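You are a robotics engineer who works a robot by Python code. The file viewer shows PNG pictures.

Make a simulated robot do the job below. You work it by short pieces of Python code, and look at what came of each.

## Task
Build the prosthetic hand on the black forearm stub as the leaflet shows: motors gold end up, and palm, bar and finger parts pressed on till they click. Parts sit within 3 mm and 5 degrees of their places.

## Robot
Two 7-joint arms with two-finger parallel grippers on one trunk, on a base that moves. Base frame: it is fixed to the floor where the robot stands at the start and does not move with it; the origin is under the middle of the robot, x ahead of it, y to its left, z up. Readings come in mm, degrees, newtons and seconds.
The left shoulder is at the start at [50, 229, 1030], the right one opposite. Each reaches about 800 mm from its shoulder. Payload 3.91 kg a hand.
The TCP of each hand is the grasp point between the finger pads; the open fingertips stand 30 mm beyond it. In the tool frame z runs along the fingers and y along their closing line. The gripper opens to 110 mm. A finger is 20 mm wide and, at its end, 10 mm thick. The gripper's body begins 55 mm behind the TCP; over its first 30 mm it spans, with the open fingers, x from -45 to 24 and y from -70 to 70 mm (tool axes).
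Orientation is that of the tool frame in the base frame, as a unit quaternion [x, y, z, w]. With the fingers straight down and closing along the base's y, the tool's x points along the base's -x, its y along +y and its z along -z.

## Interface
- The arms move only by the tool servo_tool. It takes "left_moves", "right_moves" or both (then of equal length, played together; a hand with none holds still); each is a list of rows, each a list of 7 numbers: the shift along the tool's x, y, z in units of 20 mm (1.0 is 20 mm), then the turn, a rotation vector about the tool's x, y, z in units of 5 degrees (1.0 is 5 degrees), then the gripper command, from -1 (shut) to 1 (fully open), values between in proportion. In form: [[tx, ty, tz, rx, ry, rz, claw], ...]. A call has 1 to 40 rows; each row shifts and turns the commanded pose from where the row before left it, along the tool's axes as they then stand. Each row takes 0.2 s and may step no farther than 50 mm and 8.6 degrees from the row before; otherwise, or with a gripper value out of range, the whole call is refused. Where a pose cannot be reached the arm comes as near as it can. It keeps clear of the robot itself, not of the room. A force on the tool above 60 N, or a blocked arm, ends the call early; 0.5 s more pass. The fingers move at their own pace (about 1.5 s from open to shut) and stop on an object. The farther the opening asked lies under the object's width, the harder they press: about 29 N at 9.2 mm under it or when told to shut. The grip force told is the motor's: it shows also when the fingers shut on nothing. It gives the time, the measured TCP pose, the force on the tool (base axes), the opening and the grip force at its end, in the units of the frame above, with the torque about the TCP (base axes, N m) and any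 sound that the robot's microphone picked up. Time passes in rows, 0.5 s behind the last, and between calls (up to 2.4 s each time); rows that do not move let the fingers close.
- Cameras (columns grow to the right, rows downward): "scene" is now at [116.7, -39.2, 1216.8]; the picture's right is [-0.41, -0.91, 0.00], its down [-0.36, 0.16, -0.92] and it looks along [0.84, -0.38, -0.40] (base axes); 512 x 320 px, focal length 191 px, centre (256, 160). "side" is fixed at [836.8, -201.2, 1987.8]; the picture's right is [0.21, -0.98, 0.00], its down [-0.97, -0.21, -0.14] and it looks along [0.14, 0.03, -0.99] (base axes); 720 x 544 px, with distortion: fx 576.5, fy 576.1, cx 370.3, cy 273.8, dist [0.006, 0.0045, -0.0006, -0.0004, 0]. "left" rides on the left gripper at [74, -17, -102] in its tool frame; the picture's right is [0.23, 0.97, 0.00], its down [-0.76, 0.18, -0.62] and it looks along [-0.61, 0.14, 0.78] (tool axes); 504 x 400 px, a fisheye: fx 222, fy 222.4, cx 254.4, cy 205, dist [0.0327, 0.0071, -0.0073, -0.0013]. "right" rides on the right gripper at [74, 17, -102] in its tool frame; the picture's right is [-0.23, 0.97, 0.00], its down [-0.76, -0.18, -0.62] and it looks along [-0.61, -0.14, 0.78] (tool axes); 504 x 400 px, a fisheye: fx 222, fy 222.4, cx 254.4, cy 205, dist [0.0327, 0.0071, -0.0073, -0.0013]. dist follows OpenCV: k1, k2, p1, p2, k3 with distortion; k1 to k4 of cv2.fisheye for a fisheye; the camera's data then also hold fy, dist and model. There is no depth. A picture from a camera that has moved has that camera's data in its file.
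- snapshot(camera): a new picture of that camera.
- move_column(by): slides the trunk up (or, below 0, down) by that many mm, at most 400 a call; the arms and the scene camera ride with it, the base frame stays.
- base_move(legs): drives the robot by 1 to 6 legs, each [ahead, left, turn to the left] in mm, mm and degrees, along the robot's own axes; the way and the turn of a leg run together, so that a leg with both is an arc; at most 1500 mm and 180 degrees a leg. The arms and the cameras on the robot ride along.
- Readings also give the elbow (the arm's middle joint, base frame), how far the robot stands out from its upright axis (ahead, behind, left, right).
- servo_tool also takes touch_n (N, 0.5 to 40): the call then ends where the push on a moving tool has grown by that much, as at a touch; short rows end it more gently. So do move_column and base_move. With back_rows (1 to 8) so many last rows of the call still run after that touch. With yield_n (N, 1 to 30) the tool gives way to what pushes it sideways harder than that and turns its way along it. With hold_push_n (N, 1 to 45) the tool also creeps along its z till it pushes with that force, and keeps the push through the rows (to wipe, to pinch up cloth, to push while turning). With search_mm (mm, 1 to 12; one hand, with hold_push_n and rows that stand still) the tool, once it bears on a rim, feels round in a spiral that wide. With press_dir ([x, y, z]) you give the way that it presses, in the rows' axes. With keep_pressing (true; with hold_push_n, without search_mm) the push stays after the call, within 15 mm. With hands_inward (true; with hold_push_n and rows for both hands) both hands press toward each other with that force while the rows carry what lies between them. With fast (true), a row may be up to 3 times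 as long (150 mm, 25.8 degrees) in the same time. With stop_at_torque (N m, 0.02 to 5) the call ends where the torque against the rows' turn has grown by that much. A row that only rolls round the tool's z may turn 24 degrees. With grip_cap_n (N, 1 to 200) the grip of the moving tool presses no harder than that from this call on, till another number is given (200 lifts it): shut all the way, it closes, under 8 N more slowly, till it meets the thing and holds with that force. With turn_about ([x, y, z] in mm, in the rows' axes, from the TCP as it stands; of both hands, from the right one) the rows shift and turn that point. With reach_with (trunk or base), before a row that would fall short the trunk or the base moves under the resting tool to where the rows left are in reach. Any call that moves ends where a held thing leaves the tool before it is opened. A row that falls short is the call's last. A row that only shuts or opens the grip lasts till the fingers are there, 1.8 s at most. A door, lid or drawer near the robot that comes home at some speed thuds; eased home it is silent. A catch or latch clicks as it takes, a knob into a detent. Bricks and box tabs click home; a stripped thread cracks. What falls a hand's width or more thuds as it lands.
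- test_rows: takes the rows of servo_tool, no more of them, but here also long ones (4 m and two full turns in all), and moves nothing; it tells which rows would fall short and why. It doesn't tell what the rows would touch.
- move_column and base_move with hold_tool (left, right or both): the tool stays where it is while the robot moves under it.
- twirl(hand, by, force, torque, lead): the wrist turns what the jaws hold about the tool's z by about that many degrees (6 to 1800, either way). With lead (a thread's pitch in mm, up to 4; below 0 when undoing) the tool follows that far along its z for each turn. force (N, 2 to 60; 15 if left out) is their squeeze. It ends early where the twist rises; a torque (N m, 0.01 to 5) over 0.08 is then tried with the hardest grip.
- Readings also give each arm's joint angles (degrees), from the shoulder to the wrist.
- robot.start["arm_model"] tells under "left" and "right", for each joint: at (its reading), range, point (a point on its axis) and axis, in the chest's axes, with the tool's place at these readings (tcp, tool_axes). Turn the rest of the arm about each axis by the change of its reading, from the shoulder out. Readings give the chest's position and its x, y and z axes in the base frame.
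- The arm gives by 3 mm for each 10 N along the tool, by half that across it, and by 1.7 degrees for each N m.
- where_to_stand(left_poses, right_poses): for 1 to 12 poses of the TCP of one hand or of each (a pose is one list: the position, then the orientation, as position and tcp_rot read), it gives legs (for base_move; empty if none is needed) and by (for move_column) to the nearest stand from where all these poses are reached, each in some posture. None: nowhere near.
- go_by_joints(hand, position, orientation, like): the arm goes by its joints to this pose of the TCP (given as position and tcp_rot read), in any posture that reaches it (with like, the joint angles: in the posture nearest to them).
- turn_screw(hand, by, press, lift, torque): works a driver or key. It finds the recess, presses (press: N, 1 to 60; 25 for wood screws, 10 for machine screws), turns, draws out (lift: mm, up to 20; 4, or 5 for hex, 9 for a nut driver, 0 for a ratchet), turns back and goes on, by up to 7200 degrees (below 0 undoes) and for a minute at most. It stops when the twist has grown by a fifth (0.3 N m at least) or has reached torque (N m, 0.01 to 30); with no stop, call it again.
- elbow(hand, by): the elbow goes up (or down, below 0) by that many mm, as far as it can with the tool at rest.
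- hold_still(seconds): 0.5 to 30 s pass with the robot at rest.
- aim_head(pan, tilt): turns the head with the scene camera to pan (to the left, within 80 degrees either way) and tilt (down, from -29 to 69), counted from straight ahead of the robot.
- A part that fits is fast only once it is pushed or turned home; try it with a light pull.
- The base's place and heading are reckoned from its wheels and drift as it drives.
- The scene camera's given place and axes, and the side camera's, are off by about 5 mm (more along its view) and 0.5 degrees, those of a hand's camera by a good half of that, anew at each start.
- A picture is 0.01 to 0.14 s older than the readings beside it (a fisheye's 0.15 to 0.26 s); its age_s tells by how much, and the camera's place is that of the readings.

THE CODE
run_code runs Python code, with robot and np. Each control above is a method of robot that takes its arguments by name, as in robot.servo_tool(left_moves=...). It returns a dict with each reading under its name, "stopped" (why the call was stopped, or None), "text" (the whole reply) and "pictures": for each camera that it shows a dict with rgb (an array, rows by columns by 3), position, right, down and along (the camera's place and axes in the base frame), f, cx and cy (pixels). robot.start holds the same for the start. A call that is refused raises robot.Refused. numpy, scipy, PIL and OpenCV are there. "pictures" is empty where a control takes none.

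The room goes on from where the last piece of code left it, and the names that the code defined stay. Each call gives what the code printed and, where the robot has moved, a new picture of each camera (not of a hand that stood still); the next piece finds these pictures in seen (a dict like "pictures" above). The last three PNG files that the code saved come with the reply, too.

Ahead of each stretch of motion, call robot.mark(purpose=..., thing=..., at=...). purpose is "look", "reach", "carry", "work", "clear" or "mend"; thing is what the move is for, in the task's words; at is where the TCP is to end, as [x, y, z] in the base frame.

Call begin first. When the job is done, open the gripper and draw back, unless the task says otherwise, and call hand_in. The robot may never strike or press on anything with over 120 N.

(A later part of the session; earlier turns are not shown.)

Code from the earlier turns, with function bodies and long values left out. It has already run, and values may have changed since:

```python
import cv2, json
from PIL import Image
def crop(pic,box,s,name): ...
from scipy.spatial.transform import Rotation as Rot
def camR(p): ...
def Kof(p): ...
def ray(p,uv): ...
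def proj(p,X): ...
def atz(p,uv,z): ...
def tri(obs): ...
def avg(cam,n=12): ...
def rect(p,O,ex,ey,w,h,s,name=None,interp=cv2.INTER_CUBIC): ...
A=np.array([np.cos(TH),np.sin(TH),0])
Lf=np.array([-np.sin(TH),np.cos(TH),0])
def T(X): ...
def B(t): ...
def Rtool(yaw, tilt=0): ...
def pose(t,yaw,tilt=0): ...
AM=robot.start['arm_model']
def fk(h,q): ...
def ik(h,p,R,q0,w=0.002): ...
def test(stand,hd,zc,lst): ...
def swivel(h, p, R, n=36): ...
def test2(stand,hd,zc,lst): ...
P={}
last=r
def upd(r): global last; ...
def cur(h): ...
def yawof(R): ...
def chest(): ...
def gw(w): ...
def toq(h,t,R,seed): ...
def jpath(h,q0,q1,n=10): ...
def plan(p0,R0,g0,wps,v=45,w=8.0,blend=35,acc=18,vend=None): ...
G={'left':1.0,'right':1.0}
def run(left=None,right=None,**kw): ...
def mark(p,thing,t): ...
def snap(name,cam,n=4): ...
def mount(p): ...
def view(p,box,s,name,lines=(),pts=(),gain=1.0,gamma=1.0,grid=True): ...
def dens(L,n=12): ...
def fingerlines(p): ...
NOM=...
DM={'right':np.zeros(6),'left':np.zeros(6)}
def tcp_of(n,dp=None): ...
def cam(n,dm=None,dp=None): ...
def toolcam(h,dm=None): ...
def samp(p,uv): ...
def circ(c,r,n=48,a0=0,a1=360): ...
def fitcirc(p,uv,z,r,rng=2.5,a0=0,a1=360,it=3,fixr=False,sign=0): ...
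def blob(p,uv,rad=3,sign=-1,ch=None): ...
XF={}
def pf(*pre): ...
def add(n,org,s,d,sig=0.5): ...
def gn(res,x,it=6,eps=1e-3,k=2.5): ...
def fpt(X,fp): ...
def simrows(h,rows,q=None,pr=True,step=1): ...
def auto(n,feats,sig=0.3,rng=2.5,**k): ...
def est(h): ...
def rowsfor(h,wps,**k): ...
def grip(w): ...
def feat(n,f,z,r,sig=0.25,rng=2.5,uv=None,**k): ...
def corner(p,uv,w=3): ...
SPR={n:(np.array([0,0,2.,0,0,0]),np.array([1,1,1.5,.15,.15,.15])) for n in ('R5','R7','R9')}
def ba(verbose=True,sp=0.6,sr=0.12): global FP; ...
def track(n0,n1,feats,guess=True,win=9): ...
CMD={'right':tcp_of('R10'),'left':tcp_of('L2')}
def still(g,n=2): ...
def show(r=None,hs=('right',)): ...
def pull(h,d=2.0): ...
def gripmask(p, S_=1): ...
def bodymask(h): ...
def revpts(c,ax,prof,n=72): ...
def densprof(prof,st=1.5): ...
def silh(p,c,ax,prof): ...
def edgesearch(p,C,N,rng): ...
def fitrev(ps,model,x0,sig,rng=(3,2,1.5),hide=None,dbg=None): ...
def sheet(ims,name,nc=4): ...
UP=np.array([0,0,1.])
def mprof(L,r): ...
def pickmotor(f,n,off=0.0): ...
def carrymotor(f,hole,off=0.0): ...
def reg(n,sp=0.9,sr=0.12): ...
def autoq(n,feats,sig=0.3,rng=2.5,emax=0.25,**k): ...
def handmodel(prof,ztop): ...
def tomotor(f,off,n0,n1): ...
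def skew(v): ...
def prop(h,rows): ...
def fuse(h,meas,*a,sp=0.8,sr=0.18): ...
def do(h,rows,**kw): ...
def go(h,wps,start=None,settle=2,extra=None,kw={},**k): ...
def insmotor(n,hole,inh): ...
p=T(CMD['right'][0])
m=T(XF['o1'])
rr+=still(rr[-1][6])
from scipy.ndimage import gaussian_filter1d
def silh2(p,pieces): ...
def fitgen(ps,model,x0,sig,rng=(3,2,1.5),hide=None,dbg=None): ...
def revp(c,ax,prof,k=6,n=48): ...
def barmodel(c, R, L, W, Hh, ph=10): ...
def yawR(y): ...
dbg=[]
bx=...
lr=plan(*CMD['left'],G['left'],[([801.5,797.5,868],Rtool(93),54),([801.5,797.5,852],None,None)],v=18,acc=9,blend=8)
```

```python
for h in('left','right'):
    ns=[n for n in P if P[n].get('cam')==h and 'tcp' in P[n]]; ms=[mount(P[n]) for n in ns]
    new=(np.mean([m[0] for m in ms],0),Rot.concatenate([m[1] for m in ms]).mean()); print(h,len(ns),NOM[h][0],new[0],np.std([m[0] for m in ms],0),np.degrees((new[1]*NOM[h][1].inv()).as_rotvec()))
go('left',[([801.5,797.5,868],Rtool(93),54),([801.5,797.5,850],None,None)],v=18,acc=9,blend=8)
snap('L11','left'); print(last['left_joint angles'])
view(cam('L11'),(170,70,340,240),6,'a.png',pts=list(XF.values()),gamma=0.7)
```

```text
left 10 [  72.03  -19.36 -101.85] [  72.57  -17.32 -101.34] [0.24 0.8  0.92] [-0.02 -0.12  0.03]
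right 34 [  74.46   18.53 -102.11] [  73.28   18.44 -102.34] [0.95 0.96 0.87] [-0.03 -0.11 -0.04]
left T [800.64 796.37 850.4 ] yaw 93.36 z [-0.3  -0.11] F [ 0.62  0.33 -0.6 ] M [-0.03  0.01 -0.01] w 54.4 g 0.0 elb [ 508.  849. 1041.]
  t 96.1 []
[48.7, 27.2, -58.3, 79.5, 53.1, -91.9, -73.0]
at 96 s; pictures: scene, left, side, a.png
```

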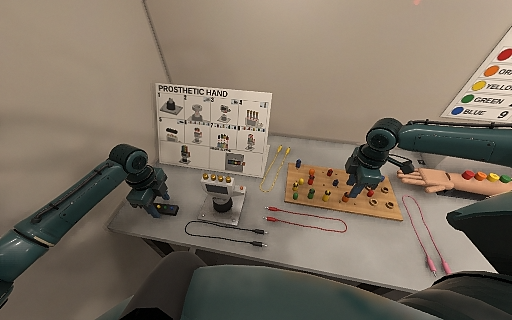

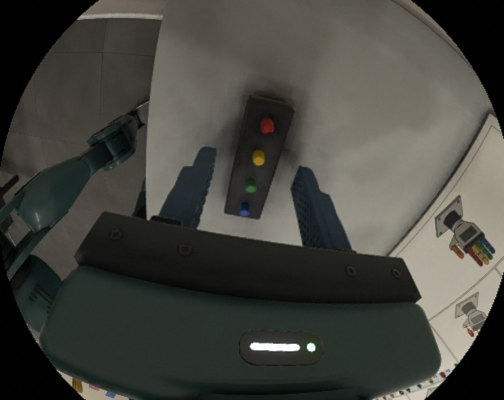

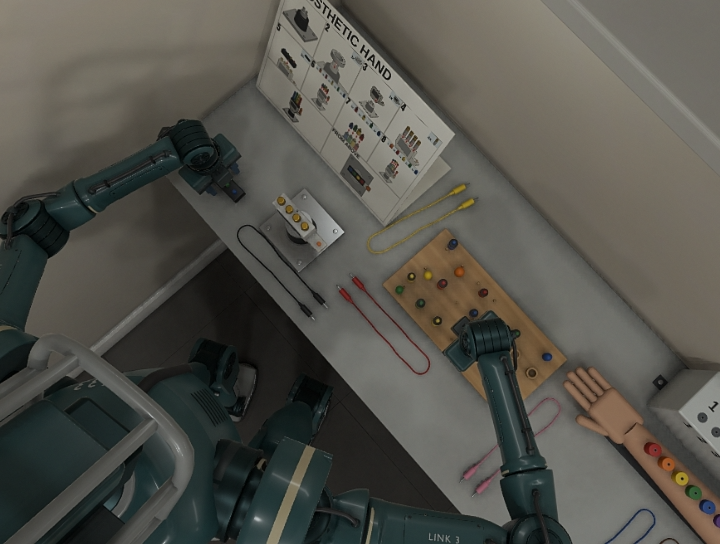

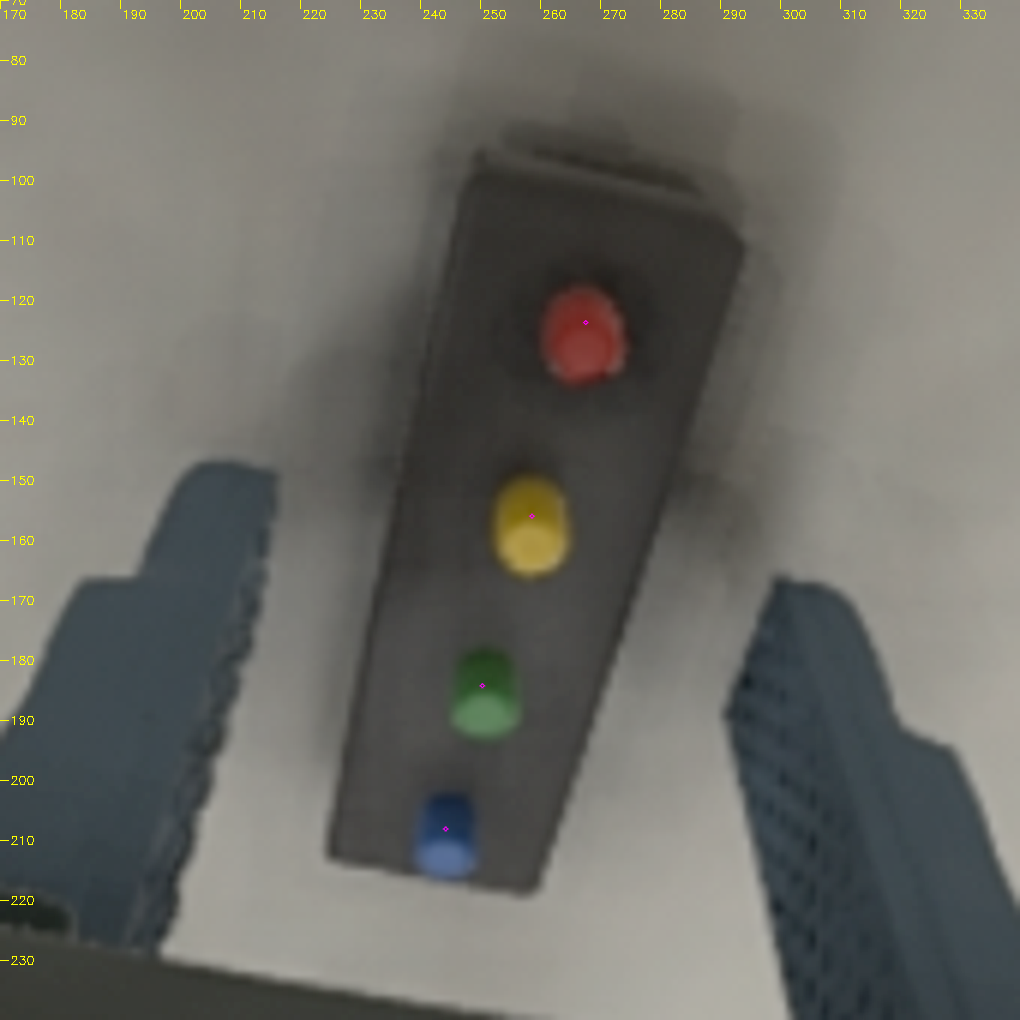

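```python
for h in('left','right'):
    ns=[n for n in P if P[n].get('cam')==h and 'tcp' in P[n] and n not in('L3','L4','L5','L6','L7','L8','L9')]; ms=[mount(P[n]) for n in ns]
    new=(np.mean([m[0] for m in ms],0),Rot.concatenate([m[1] for m in ms]).mean())
    DM[h]=np.r_[NOM[h][0]+DM[h][:3]-new[0],np.degrees((Rot.from_rotvec(np.radians(DM[h][3:]))*NOM[h][1]*new[1].inv()).as_rotvec())]; NOM[h]=new
add('L11',(170,70),6,dict(kr=(584,334),ky=(532,526),kg=(486,694),kb=(446,836)),0.4)
add('R34',(110,50),5,dict(o1=(738,527),g2=(111,328),r2=(304,807),y1=(872,851),q1=(243,663)),0.35)
SPR['R22']=(np.array([0,0,1.5,0,0,0]),np.array([.7,.7,1.5,.12,.12,.12]))
import time; t0=time.time(); ba(verbose=['L10','L11','R34','R26','R12']); print(time.time()-t0); pf('k','H','TP','o1')
for h in('left','right'): print(h,NOM[h][0]+DM[h][:3])
dbg=[]; bx=fitgen([cam('L11')],lambda x,p:barmodel(B([x[0],x[1],x[3]]),yawR(x[2]),90.5,29.2,15.6,9.6),[801.5,797.5,93,801],[2,2,1,1],dbg=dbg); print(bx); sheet(dbg,'a.png')
t,R=tcp_of('L11'); print(T(t),yawof(R),T(R.as_matrix()[:,2])*57.3); fuse('left',(t,R))
```

```text
mount R [ 2.02 -4.26 -0.26  0.08 -0.01 -0.24] L [-0.93  0.1  -0.88  0.09  0.1   0.21] FP [-0.55  0.82 -0.12]
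L10 2 rms 0.15 dp [-0.21 -0.88  0.25] [-0.03  0.02  0.03] []
L11 4 rms 0.08 dp [ 0.15  0.58 -0.11] [ 0.01 -0.   -0.01] []
R12 9 rms 0.08 dp [ 0.49  0.18 -0.53] [ 0.    0.02 -0.06] []
R26 3 rms 0.04 dp [-0.24 -0.   -0.03] [-0.    0.01  0.01] []
R34 5 rms 0.22 dp [-0.06  0.23  0.11] [ 0.01  0.04 -0.  ] []
1.8906595706939697
H1 [855.17 580.45 939.12] +- [0.31 0.29 0.35]
H2 [855.03 602.33 939.11] +- [0.33 0.31 0.35]
H3 [854.82 624.23 939.12] +- [0.37 0.35 0.35]
H4 [854.81 646.29 939.12] +- [0.47 0.47 0.36]
TP [855.48 544.66 914.64] +- [0.32 0.32 1.23]
kb [802.54 763.65 822.62] +- [0.47 0.51 0.93]
kg [801.48 785.59 822.63] +- [0.45 0.48 0.93]
kr [799.21 829.99 822.61] +- [0.42 0.46 0.94]
ky [800.4  807.83 822.62] +- [0.42 0.44 0.93]
o1 [941.73 218.8  840.94] +- [0.39 0.33 0.74]
left [  71.88  -17.03 -101.61]
right [  75.3    14.18 -102.6 ]
(array([800.91, 796.19,  93.04, 801.39]), array([0.05, 0.12, 0.07, 0.2 ]), 0.21, 601)
[801.34 797.31 850.09] 93.29000309283634 [ -0.29  -0.11 -57.3 ]
  meas-cmd [-0.16 -0.19  0.09] [-0.11  0.3   0.29]
at 96 s; pictures: a.png
```

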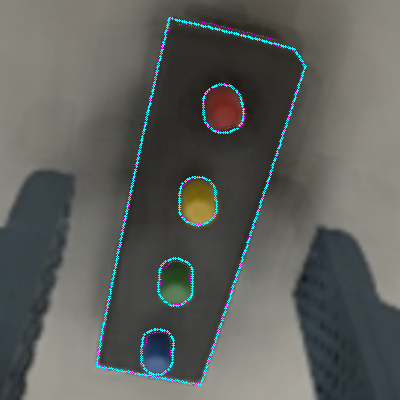

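```python
go('left',[([800.9,796.3,834],Rtool(93.05),42)],start=(t,R),settle=1,extra=grip(15),v=9,acc=6)
snap('L12','left'); fuse('left',tcp_of('L12'))
def barhand(x,p):
    t,R=p['tcp']; M=R.as_matrix()@Rot.from_rotvec(np.radians([0,x[4],x[3]])).as_matrix()@np.diag([1,-1,-1])
    return barmodel(t+R.apply(x[:3]),M,90.5,29.2,15.6,9.6)
dbg=[]; bh=fitgen([cam('L12')],barhand,[0,0,32.6,0,0],[2,1,1.5,.5,.5],dbg=dbg); print(bh); sheet(dbg,'a.png')
lr=plan(*CMD['left'],G['left'],[([803,795,860],Rtool(95),None),([845,775,925],Rtool(125),None),([865,700,1008],Rtool(190),None),([855,613.4,1008],Rtool(270.3),None),([855,613.4,994],None,None)],blend=30,w=8)
simrows('left',lr,step=3); print(len(lr),robot.test_rows(left_moves=lr)['text'])
```

```text
left T [801.14 795.   834.9 ] yaw 93.25 z [ 0.1  -0.05] F [-0.44 -0.07  0.2 ] M [ 0.02 -0.01  0.02] w 30.1 g 28.9 elb [ 506.  851. 1039.]
  t 97.8 []
  meas-cmd [ 0.4  -1.58  1.  ] [-0.05 -0.02  0.21]
(array([ 1.02,  0.14, 34.14,  0.11, -0.06]), array([0.12, 0.06, 0.19, 0.09, 0.17]), 0.3, 503)
0 [800. 795. 845.] [ 48.  27. -58.  80.  53. -91. -72.] elb [ 505.  852. 1040.] m 24.0
3 [827. 782. 899.] [ 53.  22. -54.  79.  52. -99. -52.] elb [ 535.  841. 1053.] m 16.0
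6 [847. 760. 940.] [  55.   17.  -50.   77.   50. -106.  -28.] elb [ 562.  823. 1060.] m 9.0
9 [855. 733. 970.] [  56.   11.  -46.   79.   47. -112.   -2.] elb [ 580.  803. 1061.] m 3.0
12 [ 862.  706. 1000.] [  57.    6.  -42.   79.   43. -118.   22.] elb [ 599.  778. 1064.] m -3.0
15 [ 862.  680. 1008.] [  55.    0.  -39.   80.   37. -121.   46.] elb [ 607.  752. 1055.] m -6.0
18 [ 859.  654. 1008.] [  52.   -5.  -36.   81.   30. -124.   69.] elb [ 610.  723. 1043.] m -9.0
21 [ 856.  629. 1008.] [  49.  -10.  -33.   82.   23. -127.   91.] elb [ 612.  691. 1034.] m -12.0
24 [ 854.  612. 1000.] [  46.  -14.  -32.   82.   17. -127.  105.] elb [ 609.  669. 1025.] m -12.0
25 [854. 612. 994.] [  45.  -14.  -32.   82.   17. -126.  105.] elb [ 607.  670. 1023.] m -11.0
26 every row is in reach
at 98 s; pictures: scene, left, side, a.png
```

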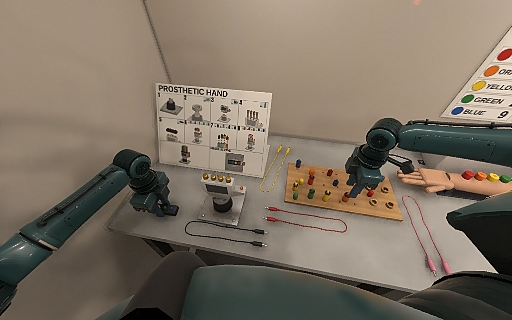

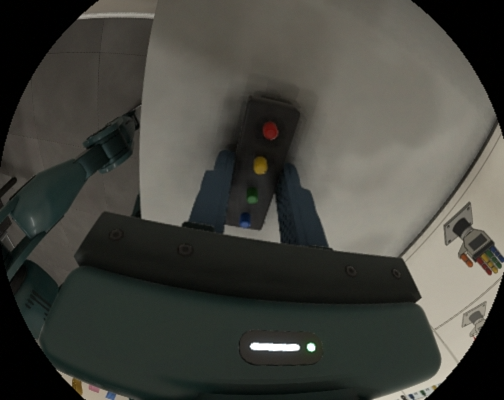

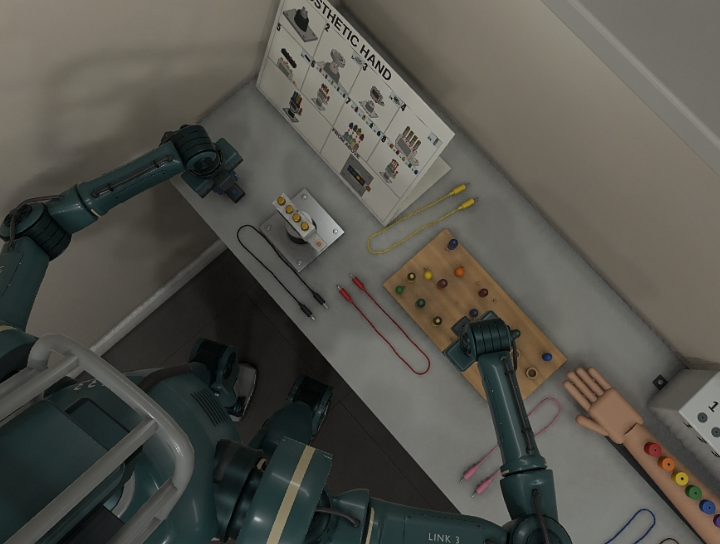

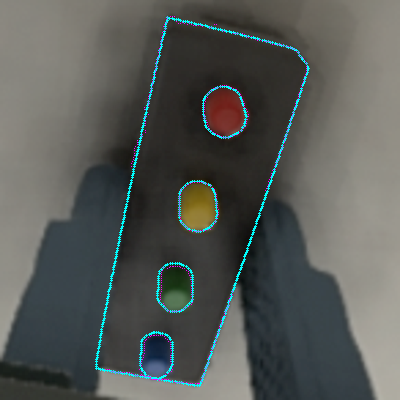

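```python
mark('carry','knuckle bar',[855,614.3,973])
lr=plan(*CMD['left'],G['left'],[([803,795,860],Rtool(95),None),([845,775,925],Rtool(125),None),([865,700,1008],Rtool(190),None),([855,614.3,1008],Rtool(270.3),None),([855,614.3,993],None,None)],blend=30,w=8)
do('left',lr+still(G['left'],3)); print(last['left_joint angles'])
snap('L13','left')
view(cam('L13'),(160,20,350,240),5.5,'a.png',pts=list(XF.values()),gamma=0.7)
```

```text
left T [854.65 614.81 992.  ] yaw 270.13 z [0.05 0.1 ] F [-0.56  0.09  0.1 ] M [-0.   -0.01  0.01] w 30.0 g 29.0 elb [ 624.  800. 1133.]
  t 103.7 []
[72.0, 7.9, -73.4, 82.1, 70.0, -100.7, 132.1]
at 104 s; pictures: scene, left, side, a.png
```

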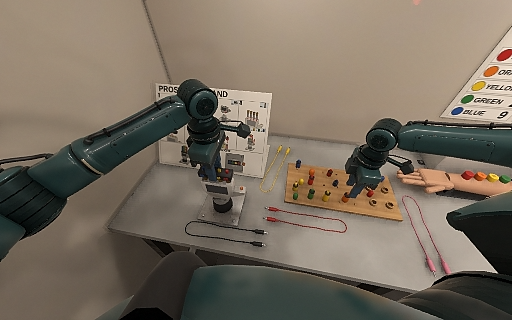

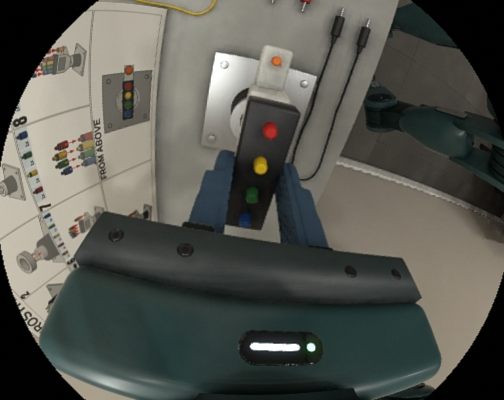

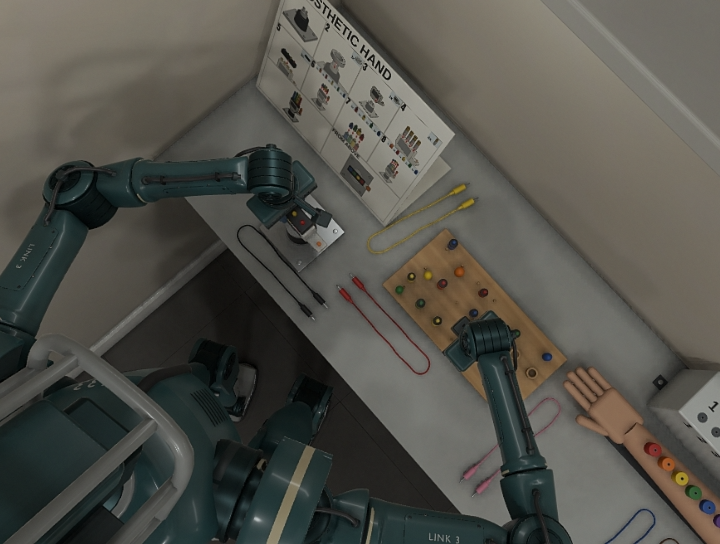

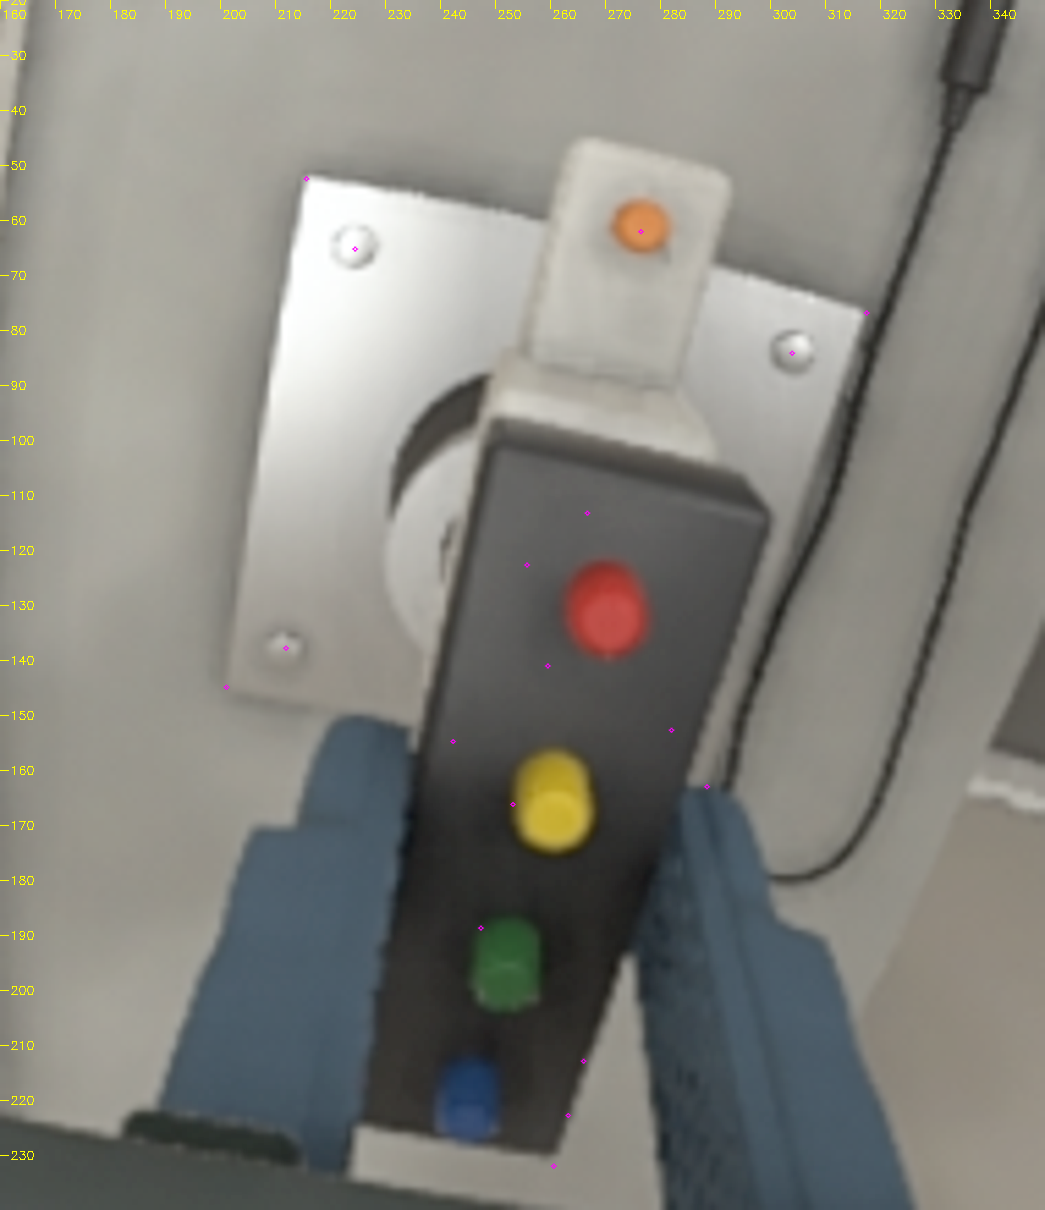

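```python
add('L13',(160,20),5.5,dict(TP=(641,226),sFR=(354,245),sNR=(793,352),sFL=(285,648),pFR=(305,175),pNR=(866,312)),0.3)
ba(verbose=['L13']); pf('H','TP')
t,R=tcp_of('L13'); print(T(t),yawof(R),T(R.as_matrix()[:,2])*57.3); fuse('left',(t,R))
dbg=[]; bh2=fitgen([cam('L13')],barhand,bh[0],[2,1,1.5,.5,.5],dbg=dbg); print(bh2); sheet(dbg,'a.png')
HH=T([XF['H%d'%i] for i in (1,2,3,4)]); hc=HH.mean(0); dv=np.polyfit([0,1,2,3],HH[:,:2],1)[0]; hyaw=np.degrees(np.arctan2(dv[1],dv[0]))+180
print('palm',hc,hyaw,'bar',T(t+R.apply(bh2[0][:3])),yawof(R)-bh2[0][3])
```

```text
mount R [ 2.05 -4.24 -0.29  0.08 -0.01 -0.22] L [-1.13  0.1  -0.72  0.09  0.12  0.18] FP [-0.55  0.8  -0.12]
L13 6 rms 0.12 dp [-0.15  0.4  -0.21] [-0.    0.01  0.05] []
H1 [855.19 580.37 939.12] +- [0.29 0.28 0.35]
H2 [855.05 602.26 939.12] +- [0.31 0.3  0.35]
H3 [854.85 624.17 939.12] +- [0.35 0.35 0.35]
H4 [854.85 646.23 939.12] +- [0.46 0.47 0.36]
TP [855.5  544.55 914.49] +- [0.29 0.3  1.1 ]
[855.34 614.5  992.37] 270.1968470009277 [  0.1    0.08 -57.3 ]
  meas-cmd [ 0.34  0.2  -0.63] [ 0.08 -0.1  -0.1 ]
(array([ 1.78, -0.04, 33.46,  0.17,  0.23]), array([0.11, 0.05, 0.17, 0.08, 0.17]), 0.3, 516)
palm [854.99 613.26 939.12] 270.3181836186563 bar [855.45 612.78 958.91] 270.0223466565707
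at 104 s; pictures: a.png
```

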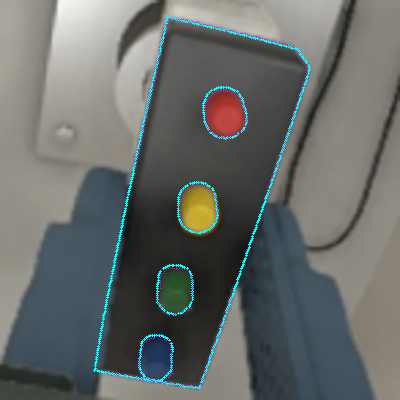

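```python
mark('carry','knuckle bar',[854.95,614.7,972.8])
go('left',[([854.95,614.7,989],Rtool(270.45),None),([854.95,614.7,970.5],None,None)],start=(t,R),settle=0,v=3,acc=3,blend=1.5,kw=dict(touch_n=6))
snap('L14','left')
view(cam('L14'),(160,20,350,240),5.5,'a.png',pts=[XF[k] for k in('TP','sFR','sNR','sFL')],gamma=0.7)
```

```text
left T [854.09 615.4  974.  ] yaw 270.69 z [-0.1   0.05] F [ 1.14 -0.04 -2.2 ] M [0.01 0.09 0.02] w 30.0 g 29.2 elb [ 620.  799. 1125.]
  t 106.1 ['heard: snap', "stopped in row 9 (left hand): the force on the tool changed by as much as was asked; the commanded pose now lies on the row's line, as far along as the tool got"]
at 106 s; pictures: scene, left, side, a.png
```

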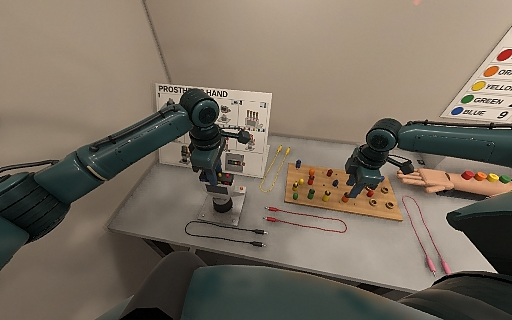

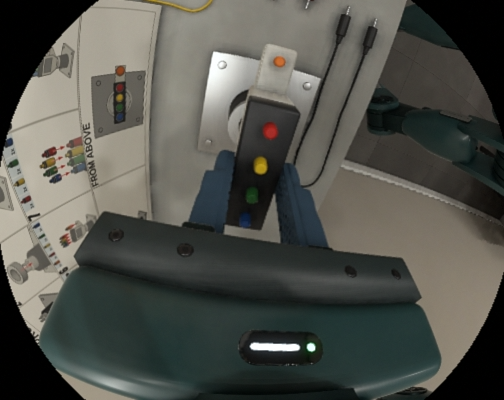

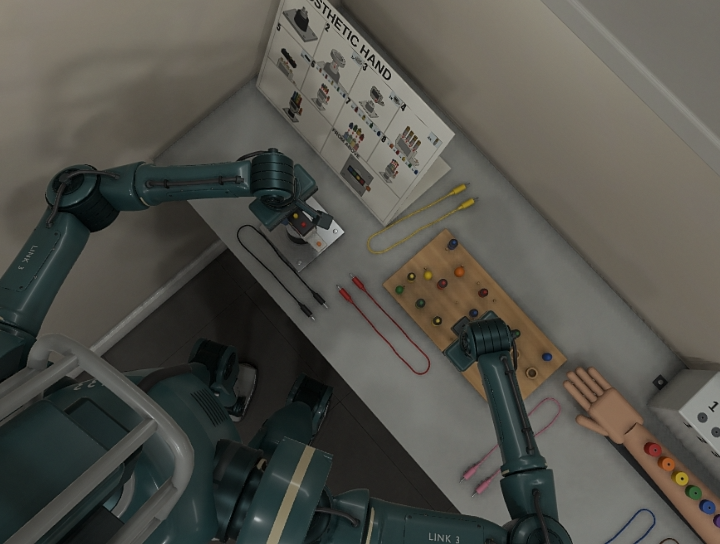

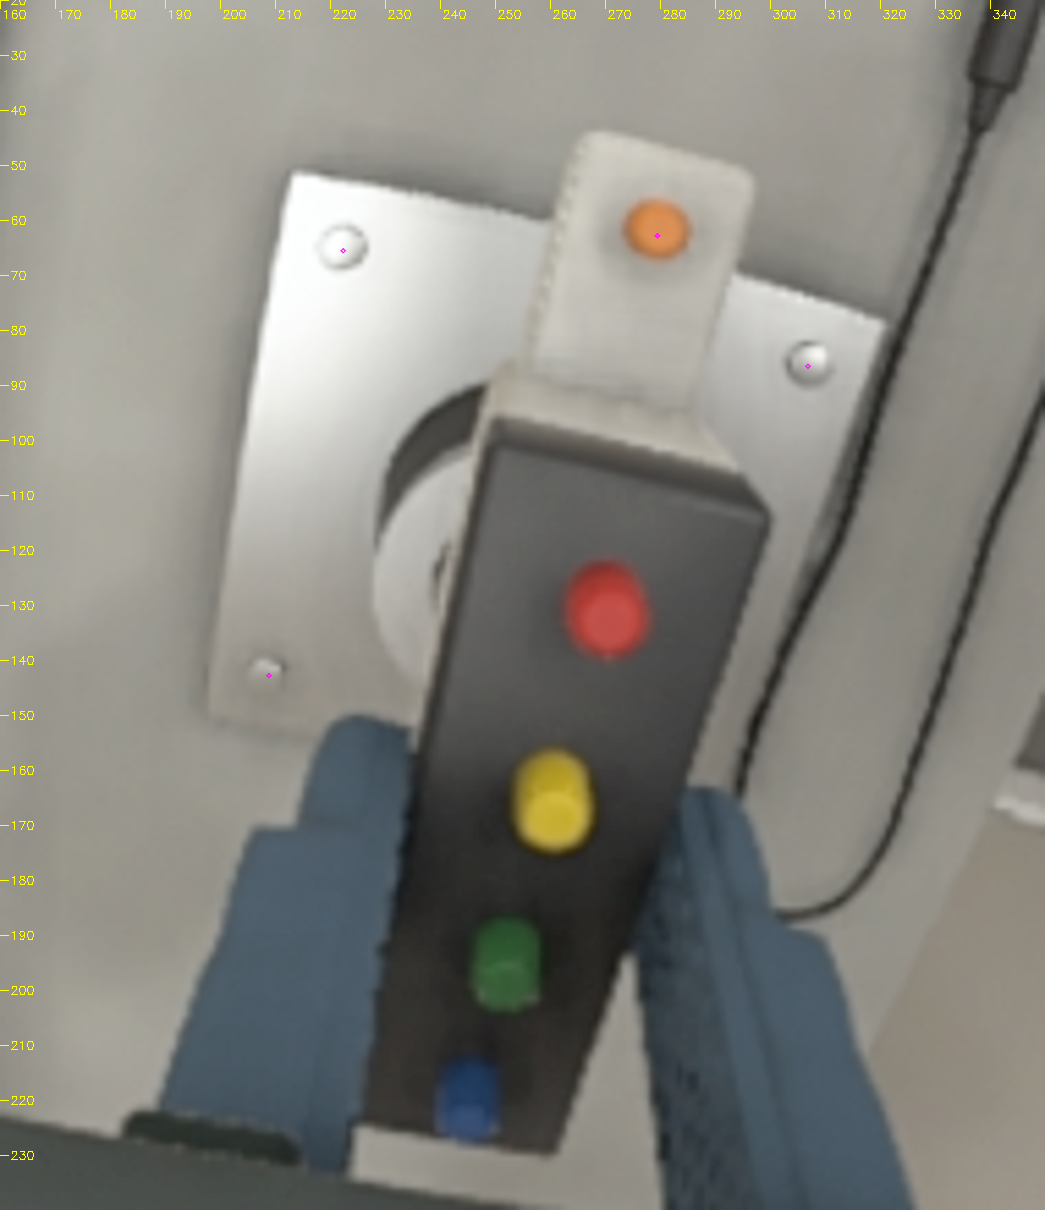

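```python
add('L14',(160,20),5.5,dict(TP=(658,229),sFR=(342,247),sNR=(809,363),sFL=(267,671),pFR=(292,171),pNR=(887,322)),0.3); t,R=reg('L14')
print('bar bottom',T(t+R.apply([1.4,0,33.7])))
mark('work','knuckle bar',[854.95,614.7,973])
g=G['left']
do('left',[[0,0,0.13,0,0,0,g]]*2+still(g,2))
do('left',[[0,0,-0.17,0,0,0,g]]*2+still(g,3))
```

```text
reg L14 dp [-0.18  0.72 -0.11] [ 0.   -0.    0.07] res {'TP': 0.1, 'sFR': 0.2, 'sNR': 0.2, 'sFL': 0.2, 'pFR': 0.1, 'pNR': 0.2} tcp [855.27 614.93 974.13] z [-0.1   0.06] yaw 270.72
bar bottom [855.23 613.57 940.43]
left T [854.09 615.4  974.  ] yaw 270.69 z [-0.1   0.05] F [-1.9   2.95  7.6 ] M [ 0.    0.2  -0.02] w 30.0 g 29.2 elb [ 620.  799. 1125.]
  t 107.0 []
left T [854.09 615.4  974.  ] yaw 270.69 z [-0.1   0.05] F [-0.71  1.83 -4.8 ] M [-0.01  0.1  -0.01] w 30.0 g 28.7 elb [ 618.  797. 1123.]
  t 108.1 []
at 108 s; pictures: scene, side
```

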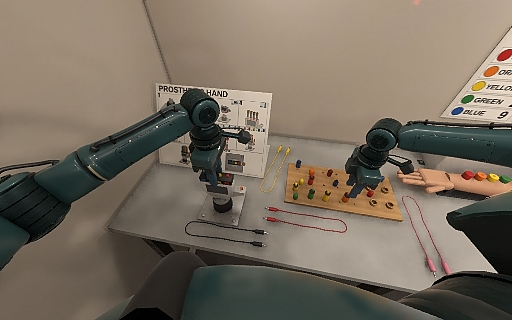

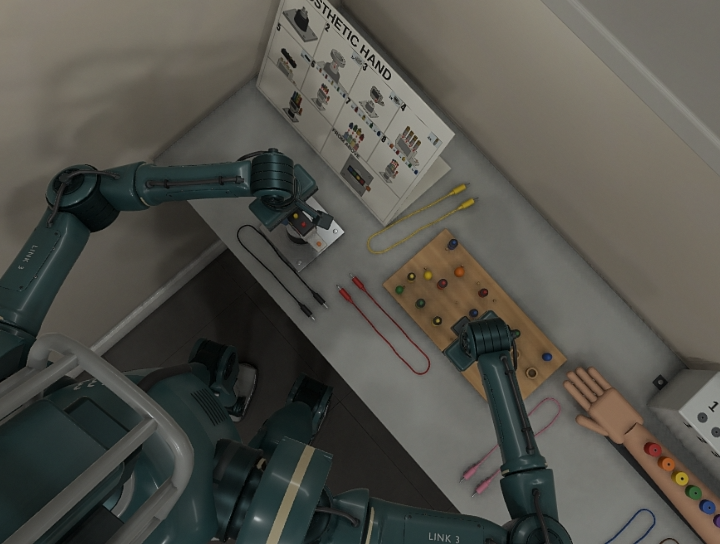

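```python
def fakecam(h,t,R,w=0):
    p=toolcam(h); M=R.apply(camR(p)); p.update(position=B(t)+R.apply(p['position']),right=M[0],down=M[1],along=M[2],tcp=(B(t),R),w=w); return p
o,Rb=chest(); sh=o+Rb@np.array(AM['left']['point'][1]); pts=B([[855,646,955],[855,646,1050],[855,580,955],[855,580,1050],[855,544,905],[855,544,970],[855,613,865]])
for t_,yaw,tilt in [([870,790,1080],140,0),([850,780,1080],150,0),([850,770,1060],150,15),([860,770,1060],135,20),([880,770,1050],135,25),([870,760,1060],150,25),([890,780,1080],160,20),([900,790,1090],180,20)]:
    R=Rtool(yaw,-tilt); p=fakecam('left',t_,R); U=proj(p,pts); m=bodymask('left')|gripmask(p); vis=[int(m[int(v),int(u)]==0) for u,v in U]
    wr=B(t_)-190*R.apply([0,0,1]); d=np.linalg.norm(wr-sh); r_=np.sqrt(305**2-d*d/4); u=T(wr-sh)/d; el=T((wr+sh)/2)[1]+r_*np.sqrt(1-u[1]**2)
    print(t_,yaw,tilt,'cam',T(p['position']).round(),'wrist',T(wr).round(),'elbow l max',el.round(),vis,U.round().astype(int).tolist())
```

```text
[870, 790, 1080] 140 0 cam [ 804.  823. 1181.] wrist [ 870.  790. 1270.] elbow l max 865.0 [1, 0, 1, 0, 1, 1, 1] [[147, 171], [111, 223], [116, 192], [81, 241], [118, 183], [99, 208], [154, 152]]
[850, 780, 1080] 150 0 cam [ 779.  801. 1181.] wrist [ 850.  780. 1270.] elbow l max 876.0 [1, 0, 1, 1, 1, 1, 1] [[151, 165], [115, 217], [114, 180], [76, 229], [114, 170], [93, 194], [156, 145]]
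[850, 770, 1060] 150 15 cam [ 759.  803. 1139.] wrist [ 807.  795. 1244.] elbow l max 904.0 [1, 0, 1, 1, 1, 1, 1] [[155, 143], [120, 213], [118, 157], [82, 220], [117, 141], [96, 172], [161, 111]]
[860, 770, 1060] 135 20 cam [ 776.  830. 1131.] wrist [ 814.  816. 1239.] elbow l max 904.0 [1, 0, 1, 0, 1, 1, 1] [[169, 146], [140, 219], [140, 166], [113, 230], [140, 150], [124, 183], [175, 114]]
[880, 770, 1050] 135 25 cam [ 792.  834. 1112.] wrist [ 823.  827. 1222.] elbow l max 901.0 [1, 0, 1, 0, 1, 1, 1] [[154, 132], [121, 212], [127, 153], [99, 222], [130, 136], [112, 171], [164, 97]]
[870, 760, 1060] 150 25 cam [ 768.  799. 1122.] wrist [ 800.  800. 1232.] elbow l max 908.0 [1, 1, 1, 1, 1, 1, 1] [[153, 108], [114, 187], [114, 125], [77, 195], [115, 107], [93, 142], [161, 73]]
[890, 780, 1080] 160 20 cam [ 788.  799. 1151.] wrist [ 829.  802. 1259.] elbow l max 894.0 [1, 1, 1, 1, 1, 1, 1] [[130, 79], [79, 142], [89, 95], [41, 154], [92, 82], [65, 109], [142, 55]]
[900, 790, 1090] 180 20 cam [ 798.  773. 1161.] wrist [ 835.  790. 1269.] elbow l max 887.0 [1, 1, 1, 1, 1, 1, 1] [[124, 23], [56, 69], [73, 28], [6, 77], [77, 18], [42, 38], [138, 5]]
at 108 s; pictures: none, as the robot has not moved
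```

```python
mark('clear','knuckle bar',[885,810,1085])
do('left',grip(44)); snap('L15','left')
p=T(CMD['left'][0])
go('left',[([p[0],p[1],1020],Rtool(270),44),([885,810,1085],Rtool(152,-6),4)],blend=25,settle=2)
snap('L16','left'); print(last['left_joint angles'])
view(cam('L16'),(60,90,200,230),8,'a.png',gamma=0.8)
view(cam('L15'),(160,20,350,240),4,'b.png',gamma=0.8)
```

```text
left T [854.25 615.02 974.4 ] yaw 270.69 z [-0.1   0.05] F [-0.04 -0.28  0.8 ] M [ 0.01 -0.01  0.  ] w 44.5 g 0.2 elb [ 618.  797. 1123.]
  t 109.1 []
left T [ 884.43  809.7  1084.8 ] yaw 152.31 z [ 5.38 -2.94] F [-0.72 -0.03 -0.4 ] M [ 0.    0.01 -0.01] w 4.7 g 0.0 elb [ 578.  872. 1211.]
  t 113.4 []
[85.6, 24.0, -72.2, 67.2, 81.4, -97.1, -13.6]
at 113 s; pictures: scene, left, side, a.png, b.png
```

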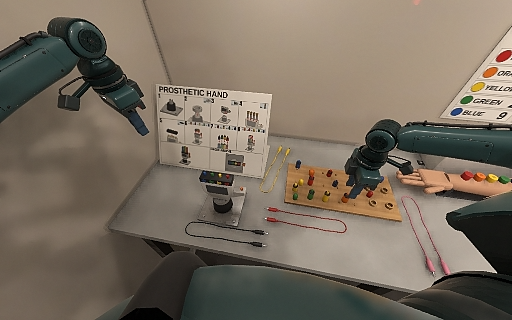

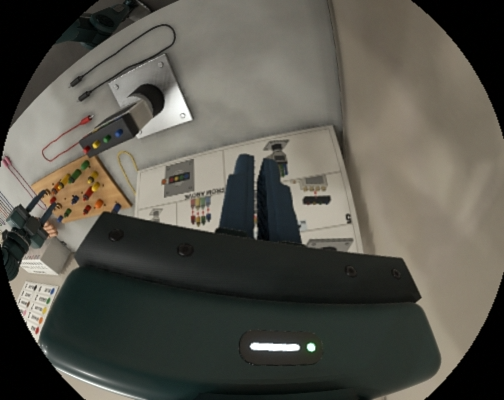

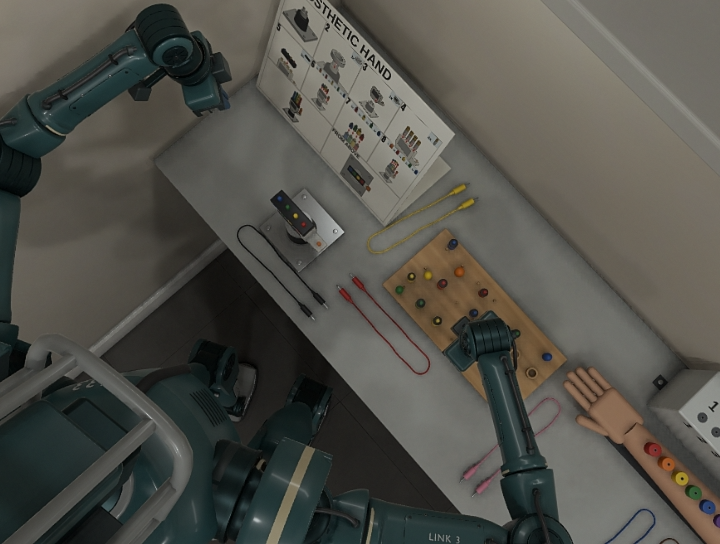

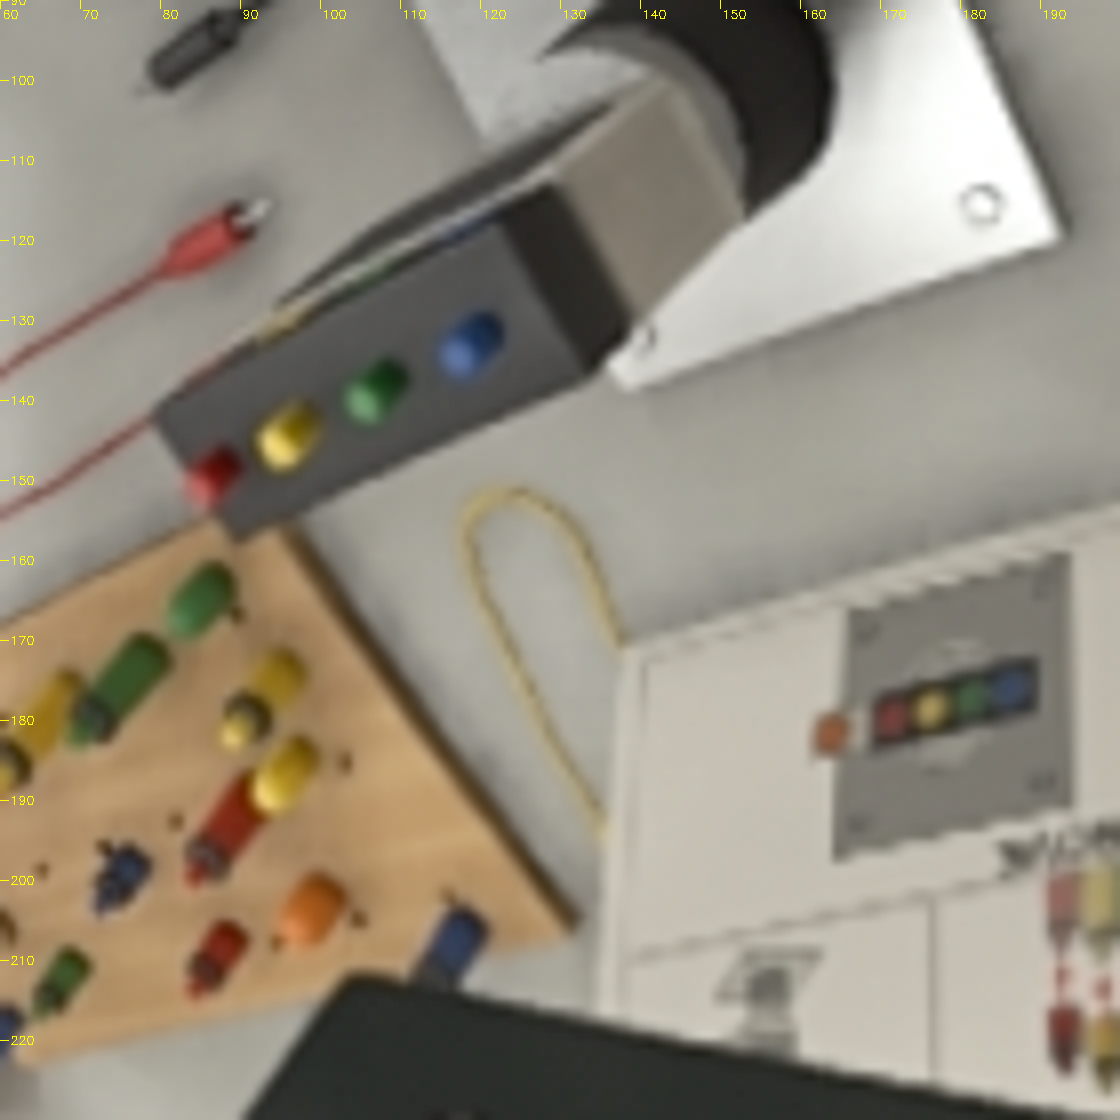

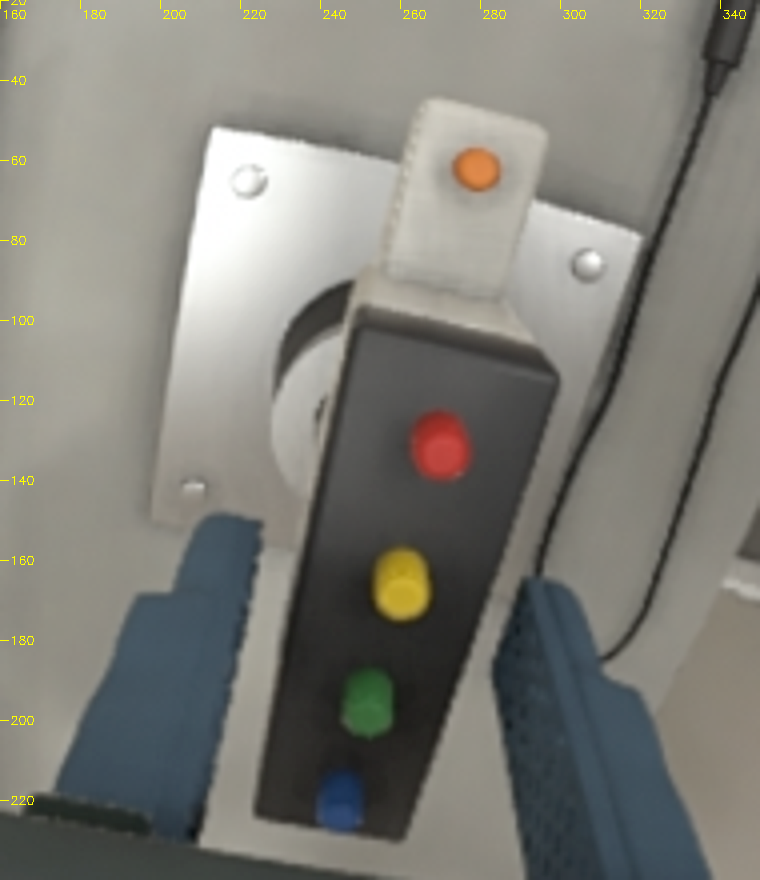

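```python
ZB=float(np.mean([XF[f][2] for f in('bFL','bFR','bNL','bNR')])); print(ZB)
def segmodel(c,ax,Hh,rb,rk,hb=3.0,ph=10.0):
    ax=np.array(ax)/np.linalg.norm(ax)
    body=revp(c,ax,[(0,rb-0.6),(0.6,rb),(Hh-hb,rb)],k=5); band=revp(c,ax,[(Hh-hb,rk),(Hh-0.5,rk),(Hh,rk-0.5)]); peg=revp(c+ax*Hh,ax,[(0,4.0),(ph-2,4.0),(ph,3.0)],k=1)
    return [body+band+peg,band+peg,peg]
def tipmodel(c,ax,Hh,rb,hd):
    ax=np.array(ax)/np.linalg.norm(ax); th=np.radians([0,15,30,45,60,75,89])
    return [revp(c,ax,[(0,rb-0.6),(0.6,rb)]+[(Hh-hd+hd*np.sin(t),rb*np.cos(t)) for t in th],k=3)]
def visible(n,X):
    p=cam(n); U=proj(p,X); m=bodymask(p['cam'])|gripmask(p)
    return all(4<v<396 and 4<u<500 and np.hypot(u-254,v-205)<248 and m[int(v),int(u)]==0 for u,v in U)
REG=['R2','R3','R7','R8','R13','R14','R34','R24','R18']
PART={}; dbg=[]
for f in ('o1','r1','y1','g1','b1','r2','y2','g2','b2'):
    m=T(XF[f]); ns=[n for n in REG if visible(n,B([[m[0],m[1],ZB+5],m]))]; d=[]
    r0=10 if f=='o1' else 8.5 if f[1]=='1' else 8
    x,sd,q,k=fitgen([cam(n) for n in ns],lambda x,p:segmodel(B([x[0],x[1],ZB]),UP,*x[2:]),[m[0],m[1],m[2]-ZB+1,r0,r0+.5,3,10],[1.5,1.5,2,1,1,1,1],dbg=d)
    print(f,ns,x,sd[:3],q); PART[f]=dict(xy=x[:2],H=x[2],rb=x[3],rk=x[4],hb=x[5],ph=x[6]); dbg+=[d[-1]] if f not in('r1','y1','g1') else [d[ns.index('R8')]]
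for f,xy in dict(o3=(1037,329),y3=(984,365),g3=(921,381),r3=(979,137),b3=(1052,83)).items():
    ns=[n for n in REG+['R1'] if visible(n,B([[*xy,ZB+5],[*xy,ZB+20]]))]; d=[]; r0=10 if f=='o3' else 8
    x,sd,q,k=fitgen([cam(n) for n in ns],lambda x,p:tipmodel(B([x[0],x[1],ZB]),UP,*x[2:]),[*xy,24,r0,r0],[3,3,3,1,2],dbg=d,rng=(4,3,2,1.5))
    print(f,ns,x,sd[:3],q); PART[f]=dict(xy=x[:2],H=x[2],rb=x[3],hd=x[4]); dbg+=d[:2]
sheet([cv2.resize(i,(300,300),interpolation=cv2.INTER_AREA) for i in dbg],'a.png',5)
```

```text
809.6340223082526
o1 ['R7', 'R8', 'R13', 'R34'] [941.76 218.98  33.83   9.6    9.89   3.85   8.78] [0.05 0.04 0.14] 0.2
r1 ['R2', 'R7', 'R8'] [991.42 331.47  37.48   8.23   8.64   3.39   9.47] [0.09 0.08 0.22] 0.21
y1 ['R7', 'R8', 'R34'] [930.97 283.77  43.16   8.2    8.5    3.87   8.77] [0.08 0.07 0.17] 0.21
g1 ['R7', 'R8'] [933.03 332.73  37.11   8.51   8.67   3.53   9.  ] [0.22 0.18 0.29] 0.18
b1 ['R2', 'R7', 'R8'] [1064.14  377.51   30.3     8.25    8.6     3.3     9.14] [0.13 0.13 0.27] 0.18
r2 ['R2', 'R3', 'R7', 'R8', 'R34'] [1042.56  262.58   24.43    7.95    8.12    3.08    8.92] [0.06 0.05 0.18] 0.19
y2 ['R2', 'R7'] [954.99 384.27  27.22   7.38   7.93   3.17   8.94] [0.1  0.14 0.35] 0.19
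g2 ['R2', 'R3', 'R13', 'R14', 'R34'] [1033.24  159.83   25.72    7.87    8.17    3.55    8.81] [0.04 0.04 0.16] 0.29
b2 ['R2', 'R7', 'R8', 'R34'] [1000.09  245.5    20.2     7.74    8.19    3.08    9.25] [0.1  0.06 0.24] 0.21
o3 ['R2', 'R3', 'R7', 'R8', 'R1'] [1036.07  326.45   26.79    9.17    9.16] [0.09 0.11 0.36] 0.22
y3 ['R2', 'R7', 'R8', 'R1'] [983.83 364.68  26.72   7.69   8.45] [0.16 0.18 0.47] 0.28
g3 ['R1'] [921.07 381.15  23.57   7.77   8.13] [0.61 0.58 2.67] 0.08
r3 ['R2', 'R13', 'R14', 'R34', 'R1'] [975.46 135.94  24.69   7.69   7.04] [0.08 0.08 0.76] 0.19
b3 ['R2', 'R3', 'R13', 'R14', 'R34', 'R24', 'R18', 'R1'] [1049.86   82.78   26.17    7.46    7.13] [0.07 0.06 0.4 ] 0.3
at 113 s; pictures: a.png
```

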